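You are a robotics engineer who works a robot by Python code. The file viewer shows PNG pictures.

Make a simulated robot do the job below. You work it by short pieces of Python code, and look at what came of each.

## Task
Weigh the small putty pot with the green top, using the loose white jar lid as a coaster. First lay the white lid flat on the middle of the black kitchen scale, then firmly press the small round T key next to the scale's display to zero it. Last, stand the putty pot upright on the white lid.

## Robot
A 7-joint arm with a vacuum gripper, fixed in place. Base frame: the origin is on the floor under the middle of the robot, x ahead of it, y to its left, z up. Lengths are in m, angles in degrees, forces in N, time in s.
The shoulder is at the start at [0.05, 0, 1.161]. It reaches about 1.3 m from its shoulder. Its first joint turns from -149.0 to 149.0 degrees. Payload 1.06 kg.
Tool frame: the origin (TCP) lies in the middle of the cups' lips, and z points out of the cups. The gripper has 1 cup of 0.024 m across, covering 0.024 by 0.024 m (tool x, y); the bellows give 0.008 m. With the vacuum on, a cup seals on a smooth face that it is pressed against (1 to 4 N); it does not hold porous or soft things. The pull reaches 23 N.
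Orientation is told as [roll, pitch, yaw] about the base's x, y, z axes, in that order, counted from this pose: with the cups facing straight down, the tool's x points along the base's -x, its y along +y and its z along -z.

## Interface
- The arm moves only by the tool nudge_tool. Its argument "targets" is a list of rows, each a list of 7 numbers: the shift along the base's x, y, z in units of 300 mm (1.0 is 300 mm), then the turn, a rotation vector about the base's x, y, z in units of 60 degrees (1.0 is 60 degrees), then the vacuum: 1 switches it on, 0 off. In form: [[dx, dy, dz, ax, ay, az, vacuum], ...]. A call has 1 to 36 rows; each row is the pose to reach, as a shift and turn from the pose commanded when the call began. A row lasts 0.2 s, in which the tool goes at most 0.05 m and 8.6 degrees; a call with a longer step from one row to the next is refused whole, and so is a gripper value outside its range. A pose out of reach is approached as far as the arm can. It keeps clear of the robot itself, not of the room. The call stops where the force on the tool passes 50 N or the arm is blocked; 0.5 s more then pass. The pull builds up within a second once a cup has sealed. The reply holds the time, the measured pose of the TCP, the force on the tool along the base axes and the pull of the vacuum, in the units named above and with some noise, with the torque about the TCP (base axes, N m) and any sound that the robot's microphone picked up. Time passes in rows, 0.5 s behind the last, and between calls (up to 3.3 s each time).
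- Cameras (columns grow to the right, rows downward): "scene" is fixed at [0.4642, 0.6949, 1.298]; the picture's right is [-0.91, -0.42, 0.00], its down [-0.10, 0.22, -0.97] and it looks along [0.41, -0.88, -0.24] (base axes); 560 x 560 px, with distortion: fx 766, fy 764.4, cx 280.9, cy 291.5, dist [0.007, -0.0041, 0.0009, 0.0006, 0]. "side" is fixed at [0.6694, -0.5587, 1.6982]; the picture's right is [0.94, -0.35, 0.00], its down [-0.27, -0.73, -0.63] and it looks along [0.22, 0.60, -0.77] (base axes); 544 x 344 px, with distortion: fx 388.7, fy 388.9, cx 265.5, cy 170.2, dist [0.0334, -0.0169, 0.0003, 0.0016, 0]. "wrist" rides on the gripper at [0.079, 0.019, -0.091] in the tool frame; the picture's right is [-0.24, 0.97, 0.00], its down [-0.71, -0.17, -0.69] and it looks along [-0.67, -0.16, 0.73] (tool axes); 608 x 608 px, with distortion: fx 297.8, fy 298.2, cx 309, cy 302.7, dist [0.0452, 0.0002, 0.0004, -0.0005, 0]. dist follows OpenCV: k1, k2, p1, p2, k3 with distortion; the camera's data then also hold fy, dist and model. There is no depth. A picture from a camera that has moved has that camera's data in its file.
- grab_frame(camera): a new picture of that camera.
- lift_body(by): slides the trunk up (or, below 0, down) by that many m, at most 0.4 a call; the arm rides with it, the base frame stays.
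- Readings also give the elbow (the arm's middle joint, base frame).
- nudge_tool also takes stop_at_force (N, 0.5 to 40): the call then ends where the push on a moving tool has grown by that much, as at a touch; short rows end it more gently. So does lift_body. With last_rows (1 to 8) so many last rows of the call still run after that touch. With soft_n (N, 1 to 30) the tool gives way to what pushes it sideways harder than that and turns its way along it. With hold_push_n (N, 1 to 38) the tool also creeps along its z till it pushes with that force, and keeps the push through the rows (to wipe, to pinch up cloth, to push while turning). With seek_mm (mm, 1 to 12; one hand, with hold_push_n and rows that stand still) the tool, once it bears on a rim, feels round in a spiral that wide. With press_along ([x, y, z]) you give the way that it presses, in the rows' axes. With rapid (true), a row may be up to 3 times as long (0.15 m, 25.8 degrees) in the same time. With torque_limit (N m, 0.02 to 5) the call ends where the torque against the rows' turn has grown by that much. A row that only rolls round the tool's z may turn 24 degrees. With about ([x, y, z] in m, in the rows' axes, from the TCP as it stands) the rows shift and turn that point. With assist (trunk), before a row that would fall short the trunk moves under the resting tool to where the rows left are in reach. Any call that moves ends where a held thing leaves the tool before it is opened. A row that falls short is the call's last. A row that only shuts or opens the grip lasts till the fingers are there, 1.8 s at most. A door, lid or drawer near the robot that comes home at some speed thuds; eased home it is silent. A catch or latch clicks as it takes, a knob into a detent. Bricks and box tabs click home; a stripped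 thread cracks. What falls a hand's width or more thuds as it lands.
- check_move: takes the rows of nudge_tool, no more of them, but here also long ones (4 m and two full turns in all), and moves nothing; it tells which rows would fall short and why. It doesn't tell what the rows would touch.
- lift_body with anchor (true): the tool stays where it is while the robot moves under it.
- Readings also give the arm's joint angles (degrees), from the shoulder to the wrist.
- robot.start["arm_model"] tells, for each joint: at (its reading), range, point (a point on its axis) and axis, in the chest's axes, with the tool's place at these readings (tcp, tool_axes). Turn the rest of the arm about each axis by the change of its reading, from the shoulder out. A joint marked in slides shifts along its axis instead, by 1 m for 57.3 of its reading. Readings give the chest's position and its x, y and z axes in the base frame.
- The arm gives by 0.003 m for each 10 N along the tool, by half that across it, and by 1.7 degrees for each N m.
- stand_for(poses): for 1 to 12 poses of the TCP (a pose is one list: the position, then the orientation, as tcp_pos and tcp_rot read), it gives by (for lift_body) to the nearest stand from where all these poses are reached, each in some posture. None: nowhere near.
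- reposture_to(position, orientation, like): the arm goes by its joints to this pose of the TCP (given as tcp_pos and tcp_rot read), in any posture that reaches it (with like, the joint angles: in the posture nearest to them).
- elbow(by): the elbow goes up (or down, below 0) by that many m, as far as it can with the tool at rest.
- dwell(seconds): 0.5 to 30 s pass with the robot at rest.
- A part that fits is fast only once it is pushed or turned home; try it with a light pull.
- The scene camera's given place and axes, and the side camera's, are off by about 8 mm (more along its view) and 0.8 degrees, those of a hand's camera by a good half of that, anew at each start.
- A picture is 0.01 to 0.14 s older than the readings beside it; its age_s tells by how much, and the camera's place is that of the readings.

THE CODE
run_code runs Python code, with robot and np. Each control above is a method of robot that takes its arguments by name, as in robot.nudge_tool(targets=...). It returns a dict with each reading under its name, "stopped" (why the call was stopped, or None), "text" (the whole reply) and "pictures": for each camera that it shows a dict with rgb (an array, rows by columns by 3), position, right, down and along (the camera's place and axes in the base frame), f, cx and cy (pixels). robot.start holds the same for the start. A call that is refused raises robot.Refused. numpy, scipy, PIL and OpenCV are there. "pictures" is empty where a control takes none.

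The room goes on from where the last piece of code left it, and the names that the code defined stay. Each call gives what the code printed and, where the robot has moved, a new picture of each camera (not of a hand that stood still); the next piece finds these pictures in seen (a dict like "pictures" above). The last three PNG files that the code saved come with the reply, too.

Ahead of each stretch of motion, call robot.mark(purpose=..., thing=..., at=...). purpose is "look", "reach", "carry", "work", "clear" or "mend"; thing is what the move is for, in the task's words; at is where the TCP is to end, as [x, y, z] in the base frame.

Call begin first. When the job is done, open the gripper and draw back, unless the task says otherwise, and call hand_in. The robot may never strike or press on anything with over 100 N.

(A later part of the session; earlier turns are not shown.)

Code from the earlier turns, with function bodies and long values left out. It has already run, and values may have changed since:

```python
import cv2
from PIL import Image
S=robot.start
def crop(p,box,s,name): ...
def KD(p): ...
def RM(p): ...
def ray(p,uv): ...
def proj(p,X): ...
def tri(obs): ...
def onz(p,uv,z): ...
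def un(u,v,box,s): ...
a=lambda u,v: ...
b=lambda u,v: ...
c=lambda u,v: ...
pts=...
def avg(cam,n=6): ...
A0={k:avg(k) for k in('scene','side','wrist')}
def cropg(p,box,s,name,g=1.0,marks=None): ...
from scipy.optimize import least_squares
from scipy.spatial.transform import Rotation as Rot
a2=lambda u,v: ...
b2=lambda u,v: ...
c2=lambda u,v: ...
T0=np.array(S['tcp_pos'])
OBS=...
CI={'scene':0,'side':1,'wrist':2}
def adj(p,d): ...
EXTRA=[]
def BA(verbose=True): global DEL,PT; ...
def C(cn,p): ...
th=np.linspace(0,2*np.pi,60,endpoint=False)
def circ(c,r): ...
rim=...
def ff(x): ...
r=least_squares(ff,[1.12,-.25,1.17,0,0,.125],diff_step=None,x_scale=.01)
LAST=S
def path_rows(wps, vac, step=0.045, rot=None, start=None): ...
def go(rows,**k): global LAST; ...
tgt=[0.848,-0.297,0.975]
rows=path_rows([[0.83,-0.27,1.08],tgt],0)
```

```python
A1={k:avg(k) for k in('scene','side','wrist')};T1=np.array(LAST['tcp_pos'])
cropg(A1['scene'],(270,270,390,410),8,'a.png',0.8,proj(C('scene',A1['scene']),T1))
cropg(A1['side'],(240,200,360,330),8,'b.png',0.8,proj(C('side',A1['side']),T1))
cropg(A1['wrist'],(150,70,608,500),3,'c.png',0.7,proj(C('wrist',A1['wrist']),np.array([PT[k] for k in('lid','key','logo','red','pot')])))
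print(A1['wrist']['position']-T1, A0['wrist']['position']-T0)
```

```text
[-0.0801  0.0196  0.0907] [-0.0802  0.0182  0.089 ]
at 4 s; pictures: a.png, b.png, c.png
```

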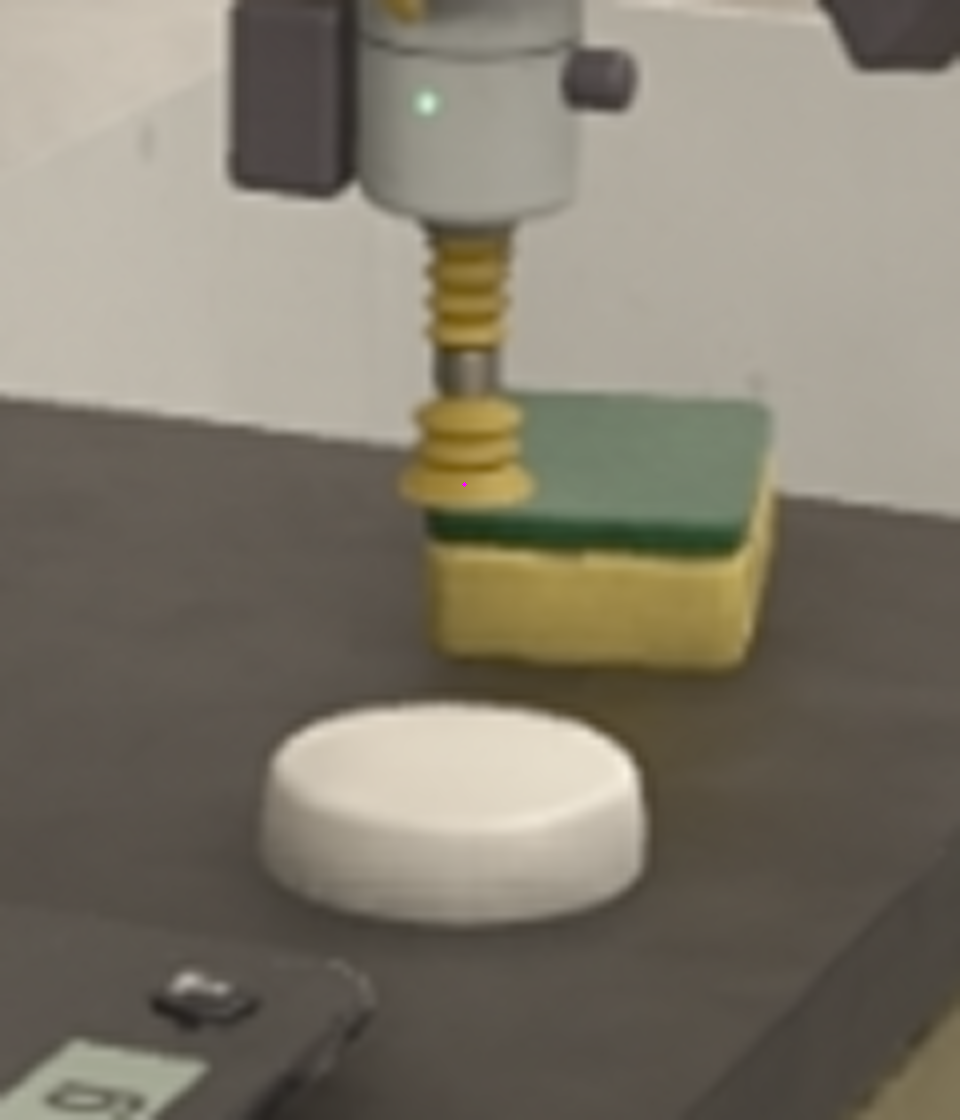

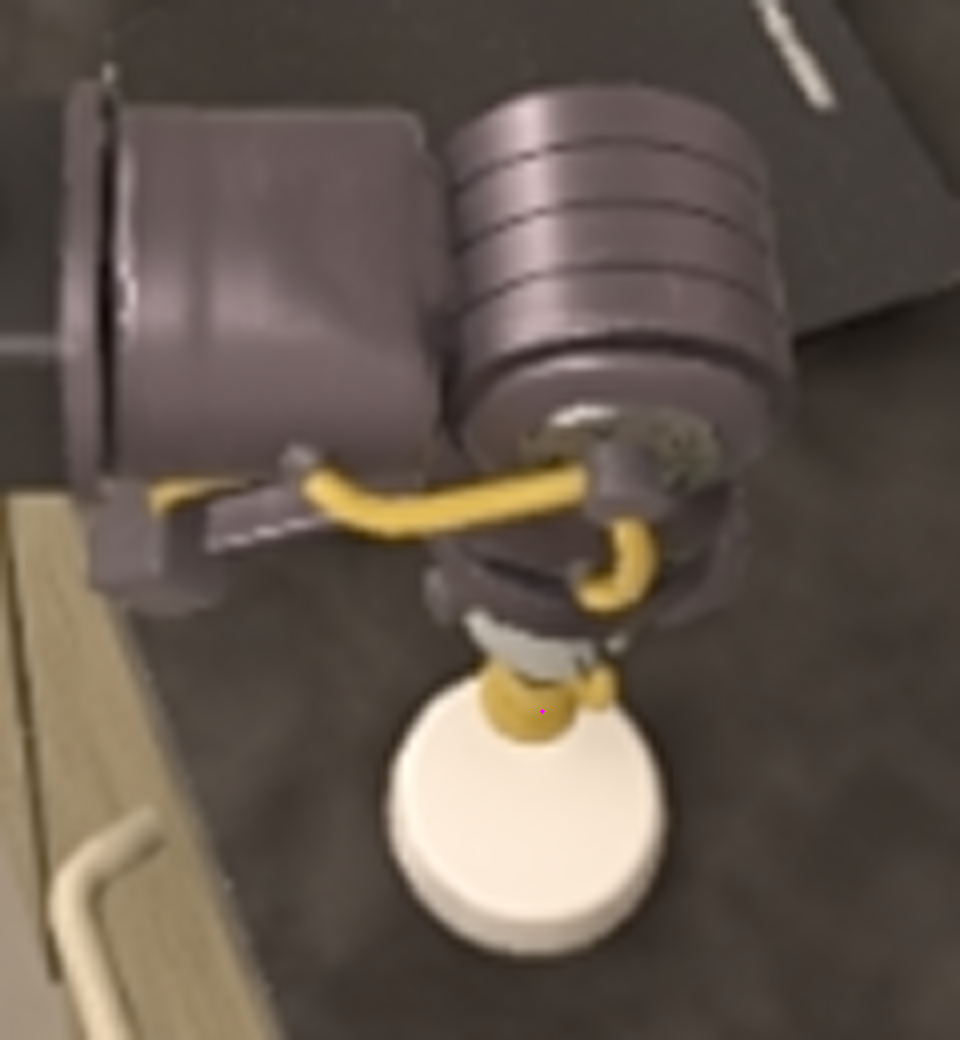

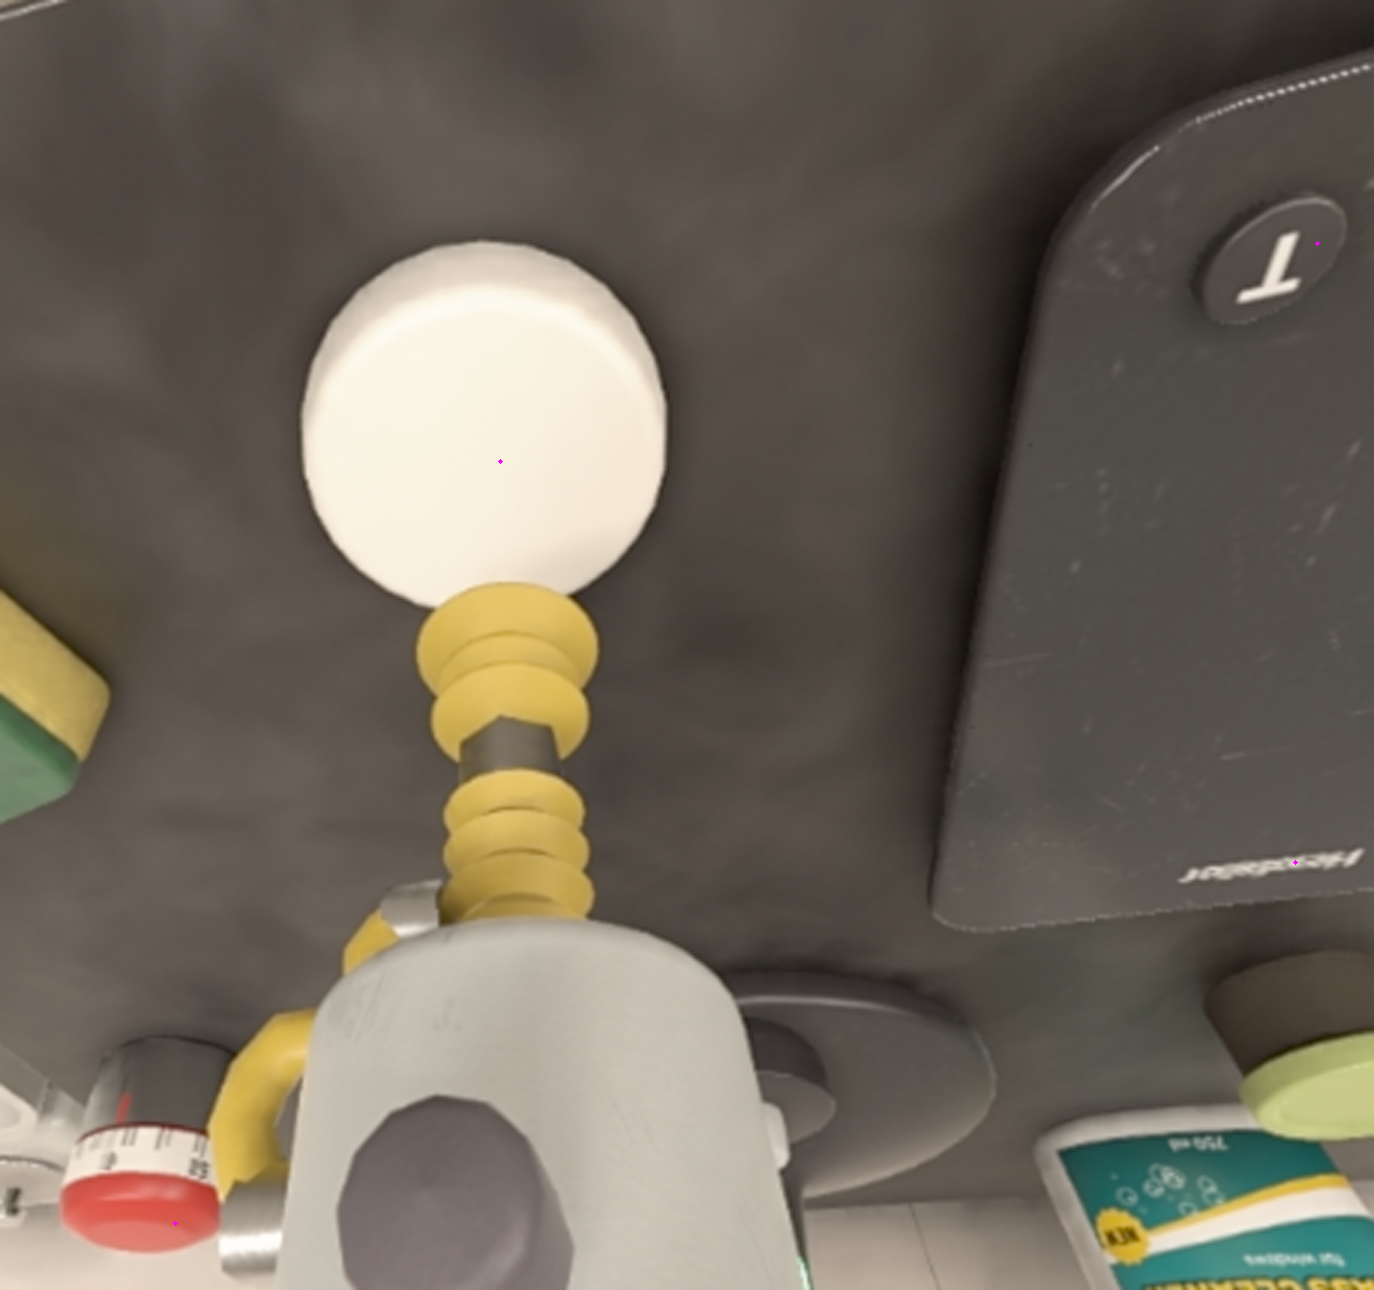

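```python
w1=lambda u,v:un(u,v,(150,70),3)
OBS+=[('wrist',A1['wrist'],'key',w1(1276,268),1.5),('wrist',A1['wrist'],'logo',w1(1272,866),1.5),('wrist',A1['wrist'],'red',w1(141,1224),2),
('scene',A1['scene'],T1,un(468,486,(270,270),8),0.6),('side',A1['side'],T1,un(530,704,(240,200),8),0.6)]
BA()
# lid: fit silhouette with rounded cylinder in all views
def edge_pts(p,c,rmax,n=48,chan=None,excl=None):
    im=p['rgbf']; g=(im[...,2] if chan is None else chan(im)).astype(np.float32)
    from scipy.ndimage import map_coordinates
    out=[]
    for t in np.linspace(0,2*np.pi,n,endpoint=False):
        r=np.arange(rmax*.3,rmax,.1);u=c[0]+r*np.cos(t);v=c[1]+r*np.sin(t)
        val=map_coordinates(g,[v,u],order=3,mode='nearest');d=np.gradient(val);i=d.argmin()
        if excl is None or not excl(u[i],v[i]): out.append((u[i],v[i]))
    return np.array(out)
def sil_res(q,X,E):
    U=proj(q,X).astype(np.float64)
    from scipy.spatial import ConvexHull
    h=ConvexHull(U);return (E@h.equations[:,:2].T+h.equations[:,2]).max(1)
E=[('wrist',A1['wrist'],edge_pts(A1['wrist'],(311,212),70,excl=lambda u,v:v>258 and 285<u<350 or (v>235 and 295<u<335))),
('scene',A0['scene'],edge_pts(A0['scene'],(326.5,371),27,excl=lambda u,v:v<356)),
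('side',A0['side'],edge_pts(A0['side'],(305.5,300.5),22))]
def lidX(x): return np.vstack([circ([x[0],x[1],x[2]],x[3]-.003),circ([x[0],x[1],x[2]-.001],x[3]-.0015),circ([x[0],x[1],x[2]-.003],x[3]-.0007),circ([x[0],x[1],x[4]],x[3])])
r=least_squares(lambda x:np.concatenate([sil_res(C(cn,p),lidX(x),e) for cn,p,e in E]),[.848,-.3,.92,.033,.9],x_scale=.01,loss='soft_l1');print(r.x,r.cost,np.abs(r.fun).mean());LID=r.x
zs=PT['d1'][2]
print('wrist1 edge',[onz(C('wrist',A1['wrist']),w1(*q),zs).round(4) for q in[(1040,290),(985,590),(940,860),(1050,923),(1350,892),(1230,107),(1360,68)]])
print('wrist0 edge',[onz(C('wrist',A0['wrist']),c2(*q),zs).round(4) for q in[(260,230),(450,388),(600,431),(750,406),(600,170),(760,350),(260,145),(480,103)]])
print('side edge',[onz(C('side',A0['side']),b2(*q),zs).round(4) for q in[(240,757),(490,672),(510,605),(425,475),(370,450),(130,525),(105,590),(165,728)]])
print('key rim',[onz(C('wrist',A1['wrist']),w1(*q),PT['key'][2]).round(4) for q in[(1310,198),(1345,230),(1300,296),(1232,323),(1203,290),(1245,225)]])
```

```text
cost 12.013964449341866
[[ 4.2  3.2  1.2]
 [ 1.1 -4.  -9.2]
 [-2.7  3.5 -3. ]] [[ 0.04  0.09 -0.01]
 [-0.14  0.16 -0.13]
 [ 0.63 -0.1  -0.21]]
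corner [ 1.3507 -0.5501  0.8986] [15.1 19.3  7.6]
d1 [ 0.8565 -0.0903  0.9186] [0.9 1.  0.8]
d2 [ 0.8321 -0.09    0.9187] [0.8 1.  0.8]
d3 [ 0.8328 -0.1512  0.9187] [0.8 1.1 0.8]
d4 [ 0.8576 -0.1519  0.9187] [0.8 1.  0.8]
fanlogo [ 1.0971 -0.2701  1.1659] [1.2 1.3 1.1]
key [ 0.8451 -0.175   0.9216] [0.8 0.9 0.8]
lid [ 0.8504 -0.2998  0.9193] [1.5 2.  1.8]
logo [ 1.0208 -0.1188  0.9185] [1.  1.1 0.9]
pot [ 1.1328 -0.0687  0.9396] [1.4 1.3 1.4]
red [ 1.1008 -0.4899  0.9577] [3.8 4.4 2.3]
[ 0.85061694 -0.30005493  0.919681    0.03472131  0.90195789] 16.479347910357113 0.32401315893066457
wrist1 edge [array([ 0.8409, -0.2067,  0.9186]), array([ 0.9019, -0.2061,  0.9186]), array([ 0.9979, -0.205 ,  0.9186]), array([ 1.0382, -0.1706,  0.9186]), array([ 1.0383, -0.0953,  0.9186]), array([ 0.8217, -0.1867,  0.9186]), array([ 0.8214, -0.172 ,  0.9186])]
wrist0 edge [array([ 0.8622, -0.204 ,  0.9186]), array([ 0.9864, -0.2045,  0.9186]), array([ 1.0408, -0.1541,  0.9186]), array([ 1.0402, -0.0641,  0.9186]), array([ 0.8646, -0.0373,  0.9186]), array([ 0.9972, -0.0345,  0.9186]), array([ 0.8184, -0.1639,  0.9186]), array([ 0.8191, -0.0615,  0.9186])]
side edge [array([ 0.8538, -0.2069,  0.9186]), array([ 1.0085, -0.2072,  0.9186]), array([ 1.0411, -0.1714,  0.9186]), array([ 1.0377, -0.0679,  0.9186]), array([ 1.0138, -0.0378,  0.9186]), array([ 0.8498, -0.0393,  0.9186]), array([ 0.8197, -0.0786,  0.9186]), array([ 0.8212, -0.1761,  0.9186])]
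key rim [array([ 0.8359, -0.174 ,  0.9216]), array([ 0.842 , -0.1675,  0.9216]), array([ 0.8508, -0.17  ,  0.9216]), array([ 0.8527, -0.1784,  0.9216]), array([ 0.846 , -0.1843,  0.9216]), array([ 0.8374, -0.1815,  0.9216])]
at 4 s; pictures: none, as the robot has not moved
```

```python
CUR=np.array([0.8472,-0.2979,0.9735])
robot.mark(purpose='reach',thing='white jar lid',at=[0.8506,-0.300,0.917])
go(path_rows([[0.8506,-0.300,0.927]],0,step=.02,start=CUR))
def down(d,vac,st=.003): 
    n=int(np.ceil(d/st));return [[0,0,-d*(i+1)/n/.3,0,0,0,vac] for i in range(n)]
go(down(.016,1),stop_at_force=2.5)
```

```text
t: 5.5
tcp_pos: [0.8501, -0.3, 0.9272]
tcp_rot: [0.0, -0.1, 0.0]
wrist_force: [0.8, -0.4, 0.0]
ft_torque: [0.01, 0.03, -0.02]
pull: 0.1
joint angles: [20.5, 87.3, 10.7, 10.7, 0.0, -87.3, -20.5]
elbow: [0.7559, -0.2638, 1.1251]
joints allow a turn about the tool's z of: [190.0, -150.0]
trunk travel left (down, up): [-0.656, 0.054]
chest position: [0.0007, 0.0003, 1.1605]
chest axes: [[1.0, 0.0, 0.0], [0.0, 1.0, 0.0], [0.0, 0.0, 1.0]]
t: 6.7
tcp_pos: [0.8516, -0.2998, 0.9239]
tcp_rot: [0.0, -0.1, 0.0]
wrist_force: [0.2, -1.0, 0.2]
ft_torque: [0.0, 0.02, 0.0]
pull: 22.9
joint angles: [20.5, 87.0, 10.8, 10.8, 0.0, -87.0, -20.5]
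elbow: [0.7586, -0.2643, 1.1203]
joints allow a turn about the tool's z of: [190.0, -150.0]
trunk travel left (down, up): [-0.656, 0.054]
chest position: [0.0006, 0.0003, 1.1604]
chest axes: [[1.0, 0.0, 0.0], [0.0, 1.0, 0.0], [0.0, 0.0, 1.0]]
stopped in row 4: the force on the tool changed by as much as was asked; the commanded pose now lies on the row's line, as far along as the tool got
at 7 s; pictures: scene, wrist, side
```

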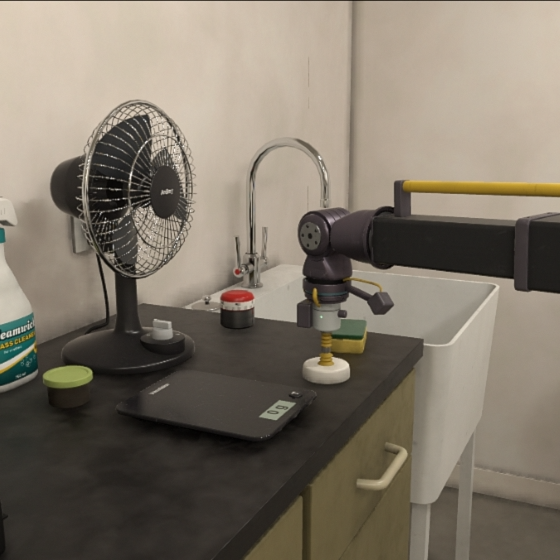

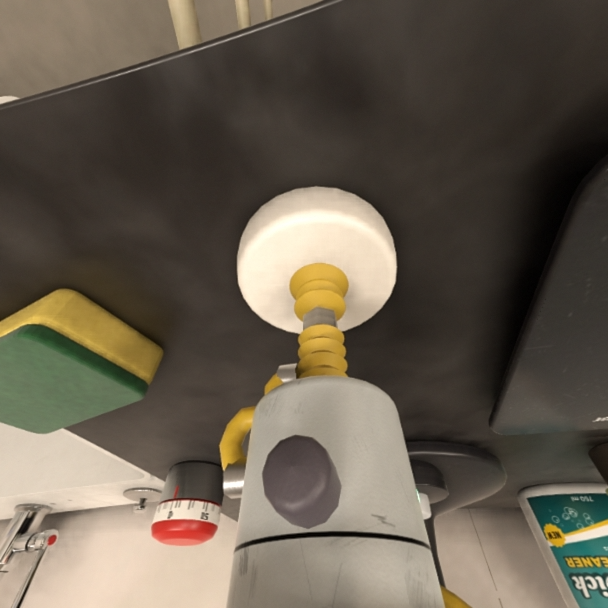

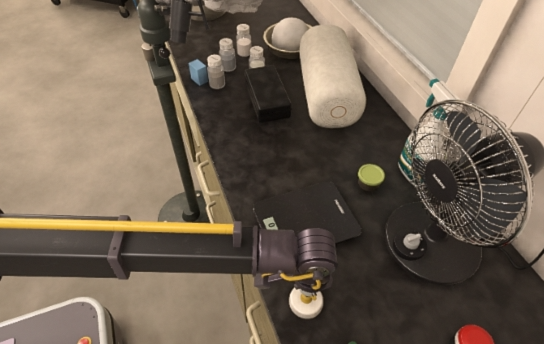

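```python
A2={k:avg(k,3) for k in('scene','side','wrist')};T2=np.array(LAST['tcp_pos'])
print(A2['wrist']['position']-T2)
E=[('wrist',A2['wrist'],edge_pts(A2['wrist'],(317,260),92,chan=lambda im:im[...,0],excl=lambda u,v:v>300 and 285<u<355)),
('scene',A2['scene'],edge_pts(A2['scene'],(326.5,371),27,excl=lambda u,v:v<356 or (v<370 and 316<u<337)))]
r=least_squares(lambda x:np.concatenate([sil_res(C(cn,p),lidX([x[0],x[1],x[2],LID[3],x[2]-(LID[2]-LID[4])]),e) for cn,p,e in E]),LID[:3],x_scale=.01,loss='soft_l1');print(r.x,r.cost,np.abs(r.fun).mean())
CUR=np.array([0.851,-0.300,0.9235])
robot.mark(purpose='carry',thing='white jar lid',at=[0.930,-0.121,0.938])
rows=path_rows([[0.851,-0.300,0.99],[0.930,-0.121,0.99],[0.930,-0.121,0.949]],1,step=.035,start=CUR)
print((np.array(rows)[:,:3]*.3+CUR).round(3))
if np.linalg.norm(r.x[:2]-CUR[:2])<.004: go(rows)
```

```text
[-0.0809  0.0195  0.0893]
[ 0.85097768 -0.29908459  0.92190199] 5.760661694217432 0.2961043298490709
[[ 0.851 -0.3    0.931]
 [ 0.851 -0.3    0.949]
 [ 0.855 -0.29   0.974]
 [ 0.867 -0.263  0.986]
 [ 0.88  -0.234  0.989]
 [ 0.893 -0.205  0.99 ]
 [ 0.906 -0.176  0.989]
 [ 0.919 -0.147  0.986]
 [ 0.929 -0.124  0.974]
 [ 0.93  -0.121  0.956]
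 [ 0.93  -0.121  0.949]]
t: 9.3
tcp_pos: [0.9305, -0.1211, 0.9485]
tcp_rot: [0.0, -0.1, 0.0]
wrist_force: [-1.5, -0.3, 0.0]
ft_torque: [0.01, -0.02, -0.02]
pull: 22.6
joint angles: [7.8, 88.7, 11.7, 11.7, 0.0, -88.8, -7.8]
elbow: [0.8317, -0.1065, 1.1433]
joints allow a turn about the tool's z of: [180.0, -160.0]
trunk travel left (down, up): [-0.656, 0.054]
chest position: [0.0006, 0.0003, 1.1605]
chest axes: [[1.0, 0.0, 0.0], [0.0, 1.0, 0.0], [0.0, 0.0, 1.0]]
at 9 s; pictures: scene, wrist, side
```

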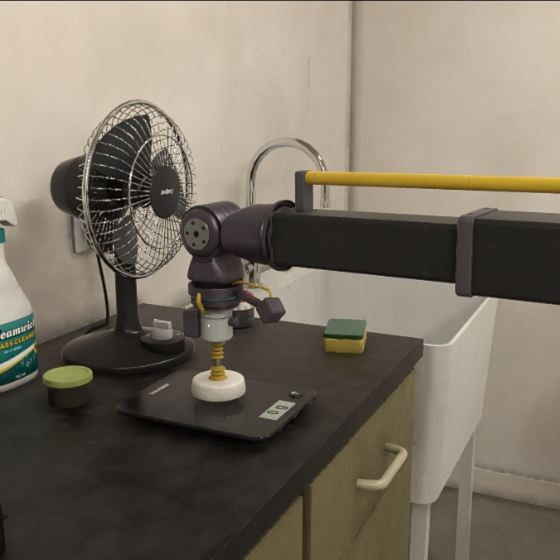

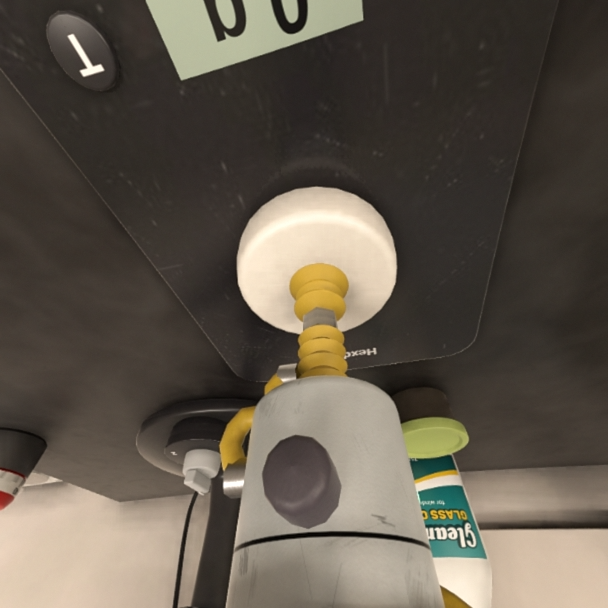

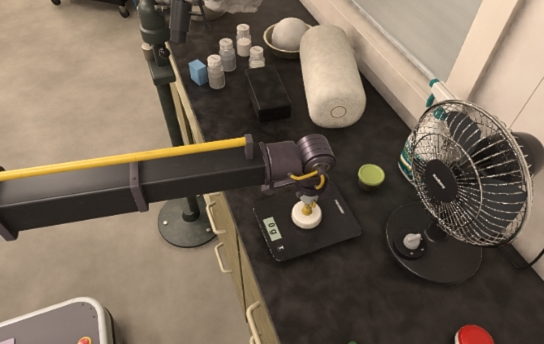

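```python
A3={k:avg(k,4) for k in('scene','side','wrist')};T3=np.array(LAST['tcp_pos'])
print(A3['wrist']['position']-T3)
q=C('wrist',A3['wrist'])
print([onz(q,u,zs).round(4) for u in[(558,0),(520,150),(480,330),(430,360),(0,70),(160,272),(230,368),(181,80),(364,20)]])
print(onz(q,(83,53),.9216))
cropg(A3['wrist'],(0,0,400,130),3.5,'a.png',0.7,proj(q,np.vstack([circ([.8445,-.176,.9216],.0085),PT['d1'],PT['d4']])))
cropg(A3['wrist'],(360,350,520,500),6,'b.png',0.7,proj(q,circ(PT['pot'],.032)))
cropg(A3['side'],(240,110,400,270),6,'c.png',0.7,proj(C('side',A3['side']),np.array([T3,T3+[0,0,.193]])))
```

```text
[-0.0791  0.0202  0.09  ]
[array([ 0.8688, -0.0348,  0.9186]), array([ 0.9085, -0.0346,  0.9186]), array([ 1.0162, -0.0335,  0.9186]), array([ 1.0422, -0.0625,  0.9186]), array([ 0.8442, -0.2028,  0.9186]), array([ 0.9273, -0.2019,  0.9186]), array([ 1.0175, -0.2034,  0.9186]), array([ 0.8581, -0.1486,  0.9186]), array([ 0.8583, -0.0882,  0.9186])]
[ 0.84594999 -0.17280275  0.9216    ]
at 9 s; pictures: a.png, b.png, c.png
```

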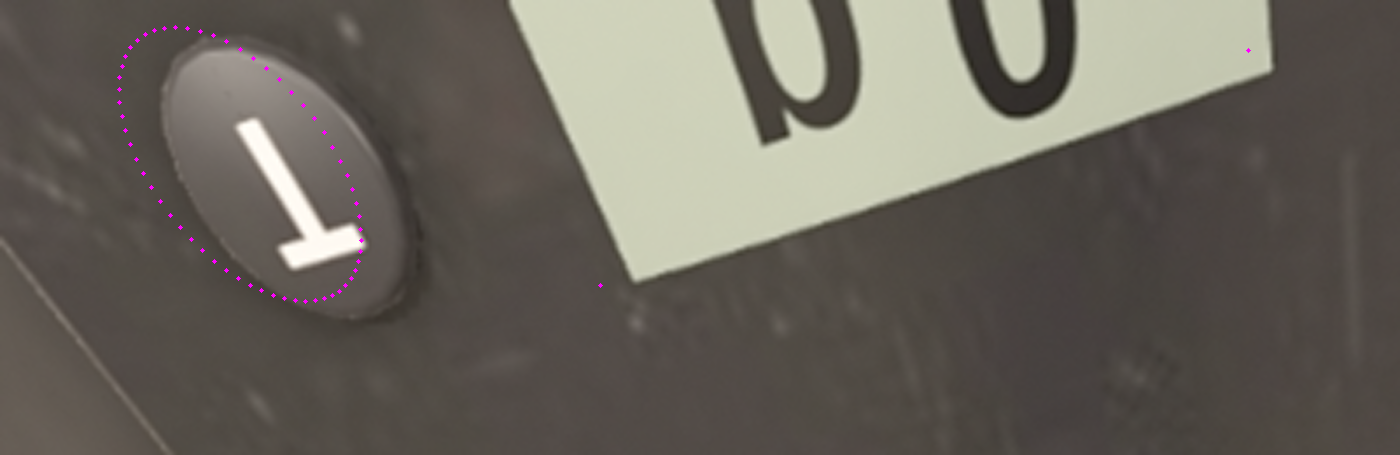

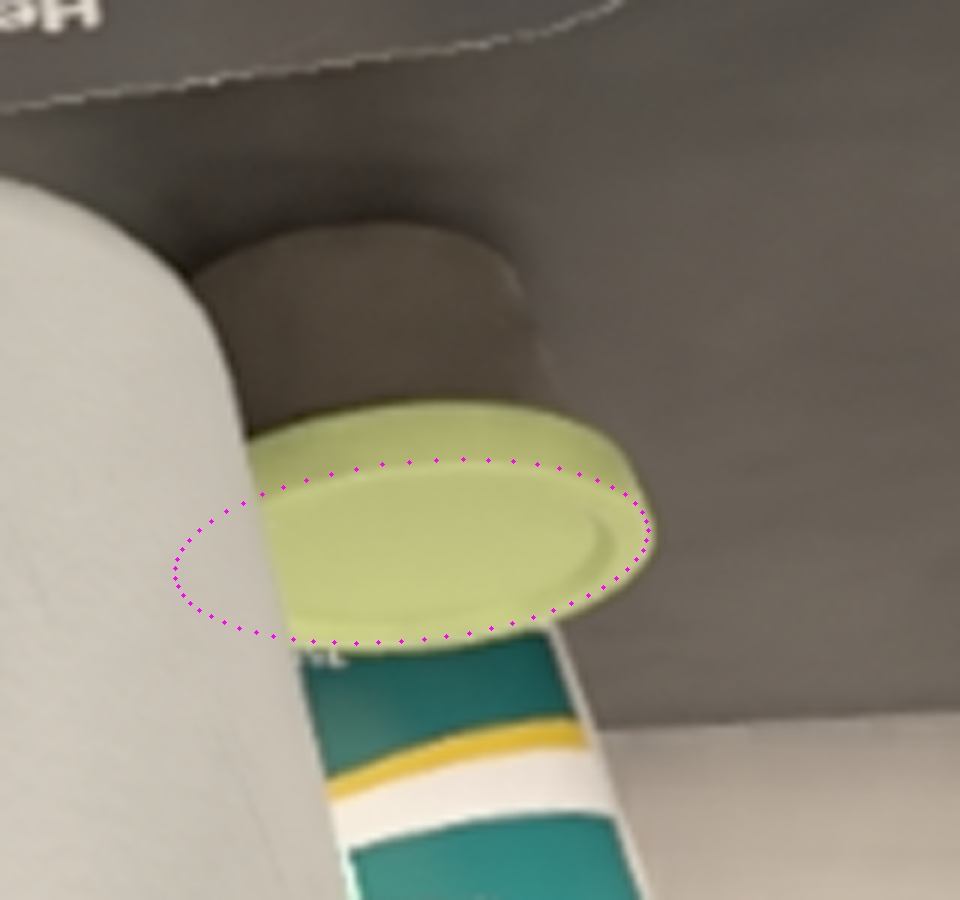

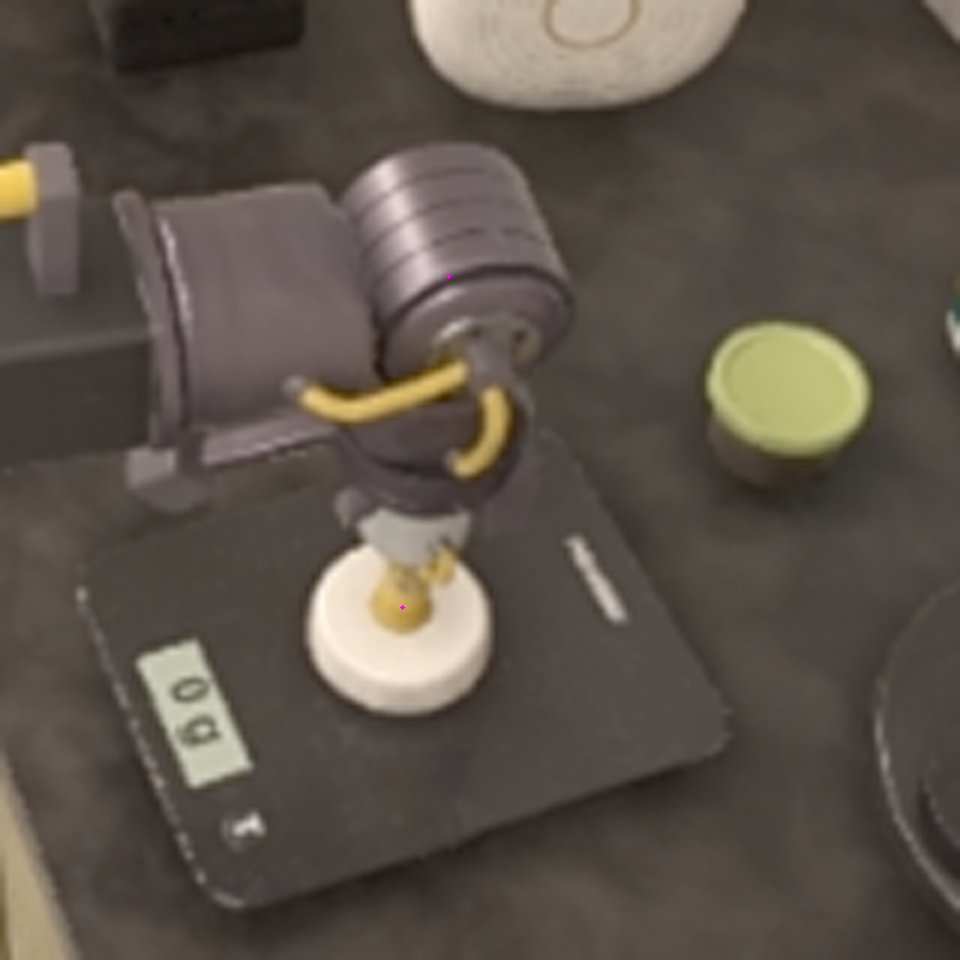

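```python
w3=lambda u,v:un(u,v,(0,0),3.5)
OBS+=[('wrist',A3['wrist'],'key',w3(288,190),1.5),('wrist',A3['wrist'],'d4',w3(634,284),1.5),('wrist',A3['wrist'],'d1',w3(1274,70),1.5),
('wrist',A3['wrist'],'pot',un(415,560,(360,350),6),1.5),('side',A3['side'],T3,un(402,605,(240,110),6),0.6)]
BA()
robot.mark(purpose='carry',thing='white jar lid',at=[0.930,-0.121,0.938])
go(down(.018,1,st=.003),stop_at_force=2.5)
```

```text
cost 17.399022093244994
[[ 4.5  3.   0.4]
 [ 0.5 -3.6 -8.4]
 [-3.9  3.3 -4. ]] [[ 0.07  0.14 -0.07]
 [-0.21  0.14 -0.1 ]
 [ 0.66 -0.31 -0.23]]
corner [ 1.3458 -0.5413  0.9009] [14.5 18.2  7.4]
d1 [ 0.857  -0.0892  0.9186] [0.7 0.7 0.7]
d2 [ 0.8322 -0.0891  0.9187] [0.7 0.9 0.8]
d3 [ 0.833  -0.1502  0.9187] [0.8 0.9 0.8]
d4 [ 0.8575 -0.1501  0.9187] [0.7 0.7 0.8]
fanlogo [ 1.0971 -0.2691  1.1657] [1.1 1.1 1. ]
key [ 0.8452 -0.1742  0.9213] [0.7 0.6 0.8]
lid [ 0.8507 -0.2988  0.9191] [1.5 1.9 1.7]
logo [ 1.021  -0.1177  0.9185] [0.9 0.8 0.8]
pot [ 1.1329 -0.0674  0.9399] [1.2 0.9 1.2]
red [ 1.103  -0.4912  0.9566] [3.8 4.6 2.3]
t: 11.0
tcp_pos: [0.9304, -0.1204, 0.9384]
tcp_rot: [0.0, -0.1, 0.0]
wrist_force: [0.2, -0.4, -0.1]
ft_torque: [0.0, -0.03, 0.05]
pull: 23.5
joint angles: [7.8, 88.1, 11.7, 11.7, 0.0, -88.1, -7.8]
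elbow: [0.8301, -0.1074, 1.1343]
joints allow a turn about the tool's z of: [180.0, -160.0]
trunk travel left (down, up): [-0.656, 0.054]
chest position: [0.0006, 0.0003, 1.1604]
chest axes: [[1.0, 0.0, 0.0], [0.0, 1.0, 0.0], [0.0, 0.0, 1.0]]
stopped in row 6: the force on the tool changed by as much as was asked; the commanded pose now lies on the row's line, as far along as the tool got
at 11 s; pictures: scene, wrist, side
```

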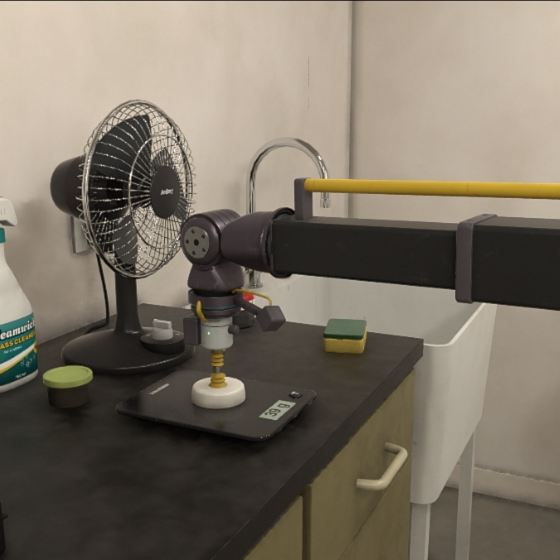

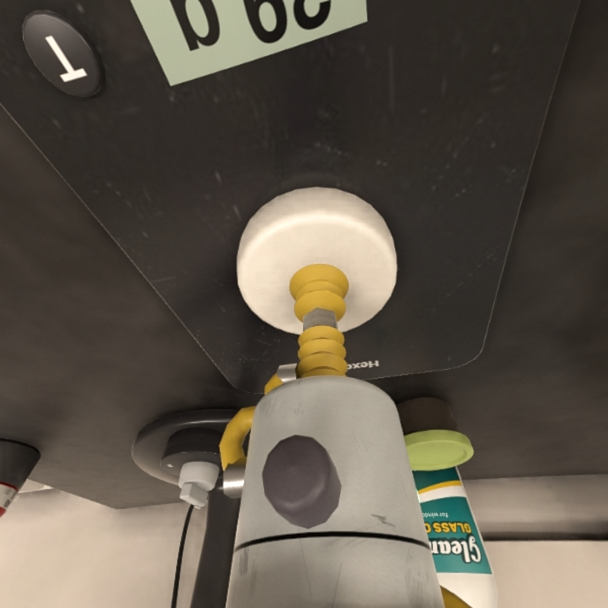

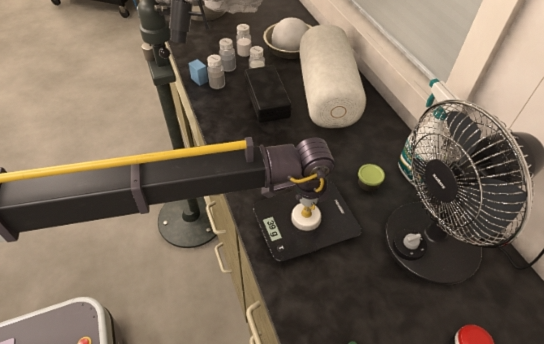

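```python
CUR=np.array([0.9304,-0.1208,0.9384])
robot.mark(purpose='clear',thing='white jar lid',at=[0.9304,-0.1208,0.955])
go([[0,0,0,0,0,0,0]]*3+[[0,0,.005/.3,0,0,0,0],[0,0,.016/.3,0,0,0,0]])
CUR=CUR+[0,0,.016]
if LAST['pull']<1:
    robot.mark(purpose='reach',thing='T key',at=[0.8448,-0.1743,0.934])
    go(path_rows([[0.915,-0.130,0.97],[0.8448,-0.1743,0.965],[0.8448,-0.1743,0.934]],0,step=.035,start=CUR))
```

```text
t: 12.6
tcp_pos: [0.9297, -0.121, 0.9537]
tcp_rot: [0.0, -0.1, 0.0]
wrist_force: [0.1, 0.4, -0.3]
ft_torque: [0.02, 0.0, 0.0]
pull: 0.1
joint angles: [7.8, 89.1, 11.7, 11.7, 0.0, -89.1, -7.8]
elbow: [0.8269, -0.106, 1.1473]
joints allow a turn about the tool's z of: [180.0, -160.0]
trunk travel left (down, up): [-0.656, 0.054]
chest position: [0.0006, 0.0003, 1.1604]
chest axes: [[1.0, 0.0, 0.0], [0.0, 1.0, 0.0], [0.0, 0.0, 1.0]]
t: 14.3
tcp_pos: [0.8437, -0.1747, 0.9325]
tcp_rot: [0.0, -0.1, 0.0]
wrist_force: [-0.8, 0.1, 0.2]
ft_torque: [0.0, 0.03, 0.01]
pull: 0.1
joint angles: [12.4, 87.5, 9.5, 9.6, 0.0, -87.5, -12.4]
elbow: [0.7449, -0.1553, 1.1308]
joints allow a turn about the tool's z of: [180.0, -160.0]
trunk travel left (down, up): [-0.656, 0.054]
chest position: [0.0007, 0.0003, 1.1605]
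chest axes: [[1.0, 0.0, -0.0001], [0.0, 1.0, 0.0], [0.0001, 0.0, 1.0]]
at 14 s; pictures: scene, wrist, side
```

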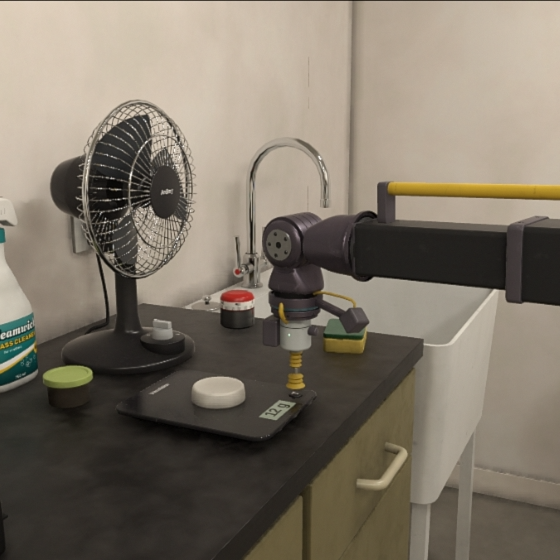

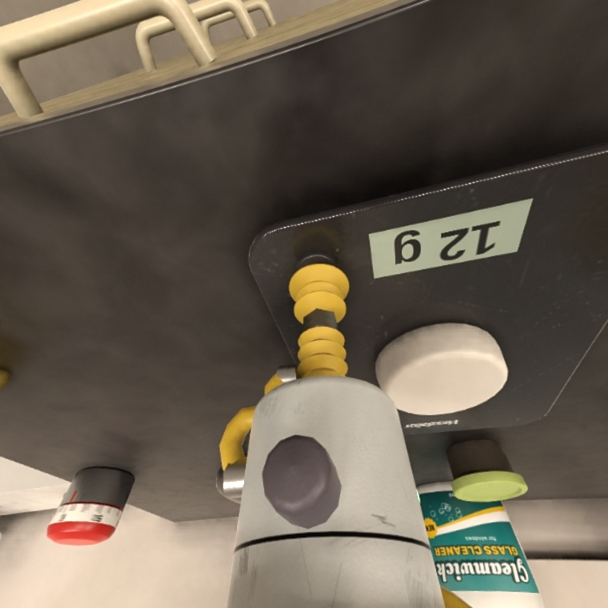

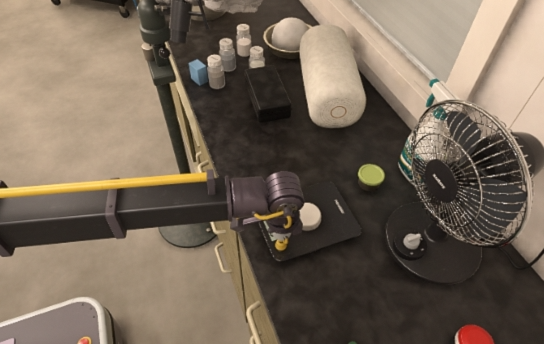

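```python
A4={k:avg(k,4) for k in('scene','side','wrist')};T4=np.array(LAST['tcp_pos'])
print(A4['wrist']['position']-np.array([-.0800,.0194,.0898]),T4)
q=C('wrist',A4['wrist'])
cropg(A4['wrist'],(240,180,550,430),4,'a.png',0.7,proj(q,np.vstack([circ([.8448,-.1743,.9213],.0085),PT['d1'],PT['d2'],PT['d3'],PT['d4']])))
cropg(A4['scene'],(180,340,330,440),8,'b.png',0.7)
E=[('wrist',A4['wrist'],edge_pts(A4['wrist'],(442,369),78,chan=lambda im:im[...,0],excl=lambda u,v:u<412 and v>375)),
('scene',A4['scene'],edge_pts(A4['scene'],(218,393),32))]
r=least_squares(lambda x:np.concatenate([sil_res(C(cn,p),lidX(x),e) for cn,p,e in E]),[.93,-.12,.936,.0347,.9186],x_scale=.01,loss='soft_l1');print(r.x,r.cost,np.abs(r.fun).mean());LID2=r.x
```

```text
[ 0.8448 -0.1752  0.9335] [ 0.8437 -0.1747  0.9325]
[ 0.93240615 -0.1209447   0.93831577  0.03498411  0.91954286] 13.429409526815473 0.5081775192792686
at 14 s; pictures: a.png, b.png
```

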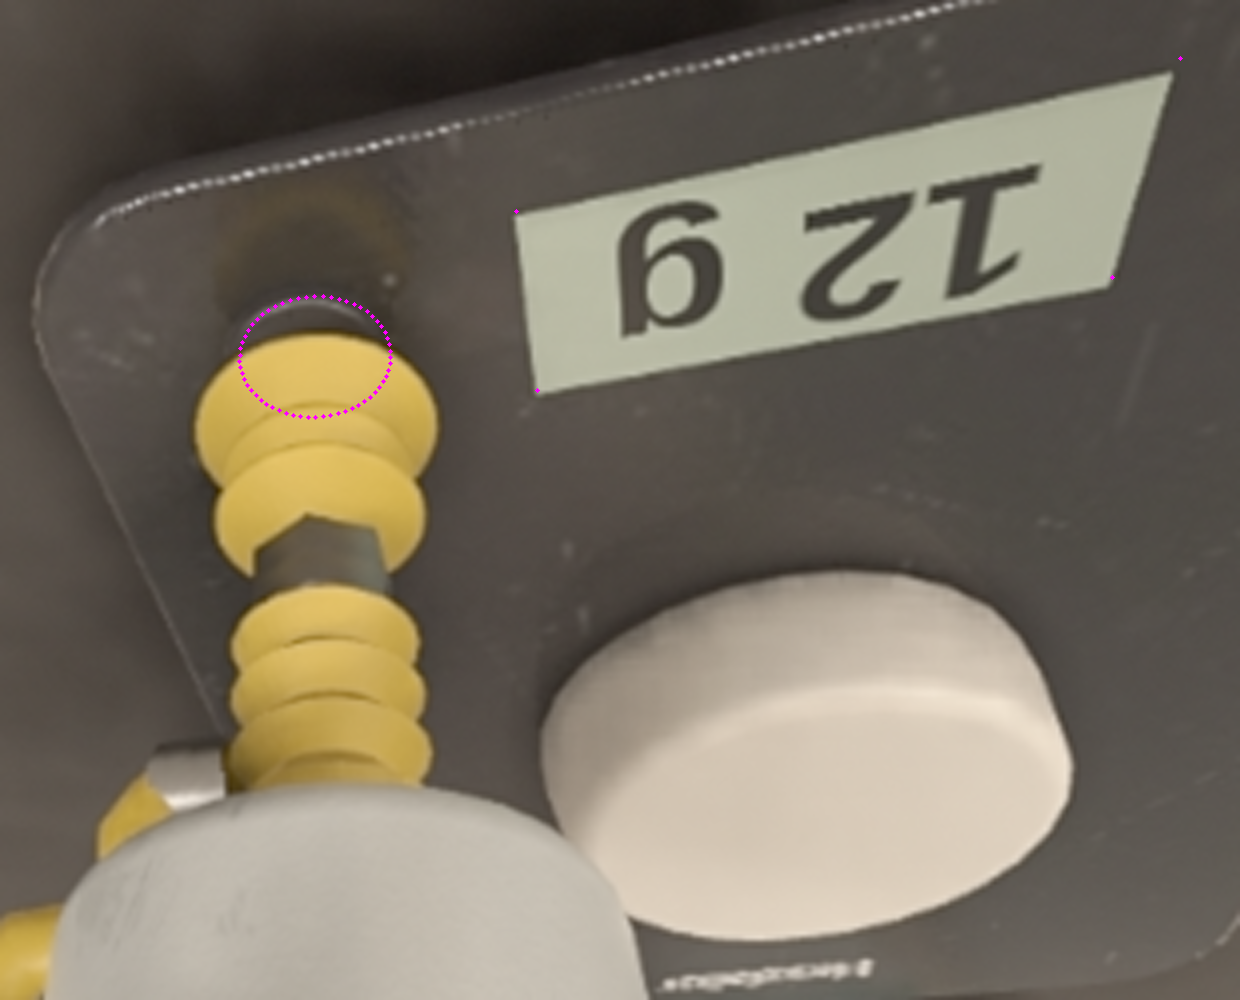

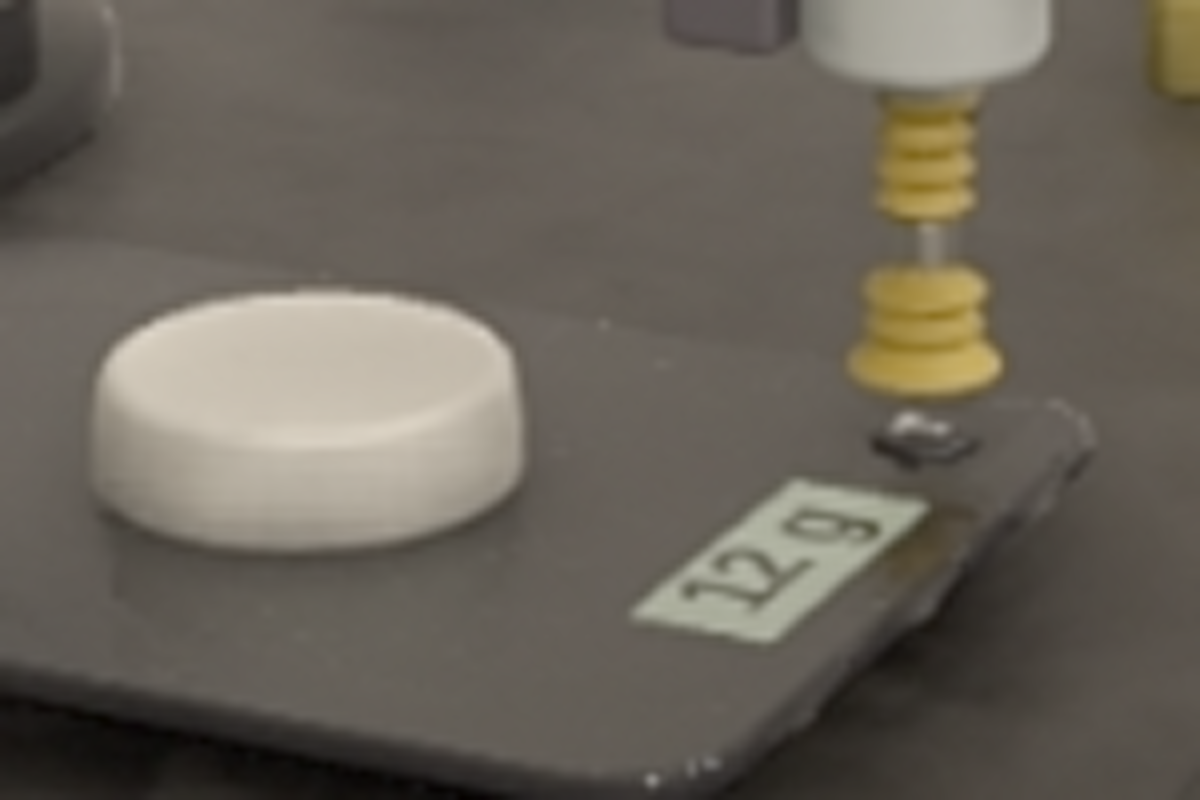

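```python
robot.mark(purpose='work',thing='T key',at=[0.8448,-0.1745,0.918])
ds=[.004,.008]+list(np.arange(.010,.0261,.002))
rows=[[0,0,-float(d)/.3,0,0,0,0] for d in ds]+[[0,0,.012/.3,0,0,0,0]]
go(rows,stop_at_force=8,last_rows=1)
```

```text
t: 18.5
tcp_pos: [0.8421, -0.1757, 0.9463]
tcp_rot: [0.0, -0.1, 0.0]
wrist_force: [-0.5, 0.3, -0.1]
ft_torque: [-0.03, -0.01, -0.01]
pull: 0.0
joint angles: [12.5, 88.5, 9.5, 9.5, 0.0, -88.5, -12.5]
elbow: [0.7434, -0.156, 1.1407]
joints allow a turn about the tool's z of: [180.0, -160.0]
trunk travel left (down, up): [-0.656, 0.054]
chest position: [0.0007, 0.0003, 1.1604]
chest axes: [[1.0, 0.0, -0.0001], [0.0, 1.0, 0.0], [0.0001, 0.0, 1.0]]
heard: click
at 19 s; pictures: scene, wrist, side
```

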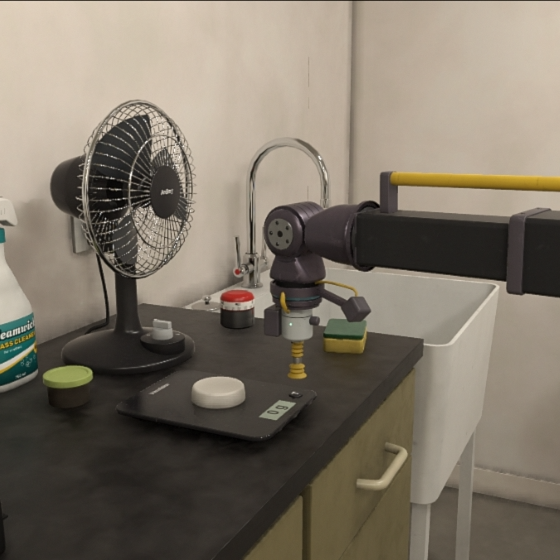

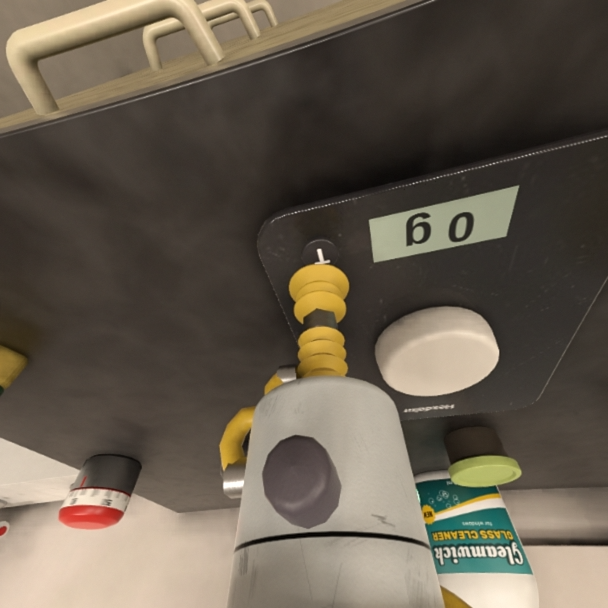

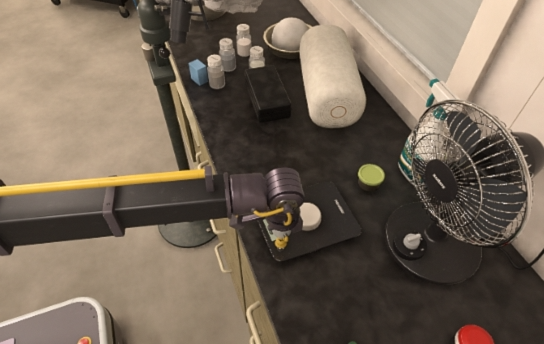

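```python
A5={k:avg(k,3) for k in('scene','side','wrist')};T5=np.array(LAST['tcp_pos'])
r=least_squares(ff,[1.14,-.267,1.164,0,0,.13],x_scale=.01);print(r.x,r.cost);ff(r.x);print(ff.X[ff.X[:,1].argmax()]);FANRIM=ff.X
az=np.radians(-7.8);ax=np.array([np.sin(az),-np.cos(az),0])
Wc=T3+[0,0,.193]
M=np.array([Wc+ax*d+[0,0,dz] for d in np.arange(0,.081,.01) for dz in(0,)]+[Wc+ax*d+[0,0,.035] for d in np.arange(-.04,.041,.01)])
cropg(A3['side'],(270,120,360,230),10,'a.png',0.7,proj(C('side',A3['side']),M))
cropg(A0['scene'],(40,80,220,300),5,'b.png',0.7,proj(C('scene',A0['scene']),FANRIM[::30]))
cropg(A0['wrist'],(0,420,180,608),5,'c.png',0.7,proj(C('wrist',A0['wrist']),FANRIM[::30]))
print(A5['wrist']['position']-np.array([-.0800,.0194,.0898]),T5)
print(robot.stand_for(poses=[[1.133,-.0675,.935,0,0,0],[1.133,-.0675,.99,0,0,0]])['text'])
```

```text
[ 1.14270536 -0.26800833  1.16500385  0.00585682 -0.02040821  0.1321921 ] 19.32349260296721
[ 1.14193396 -0.13581855  1.1651423 ]
[ 0.8428 -0.1775  0.9458] [ 0.8421 -0.1757  0.9463]
by: None
at 19 s; pictures: scene, wrist, side, a.png, b.png, c.png
```

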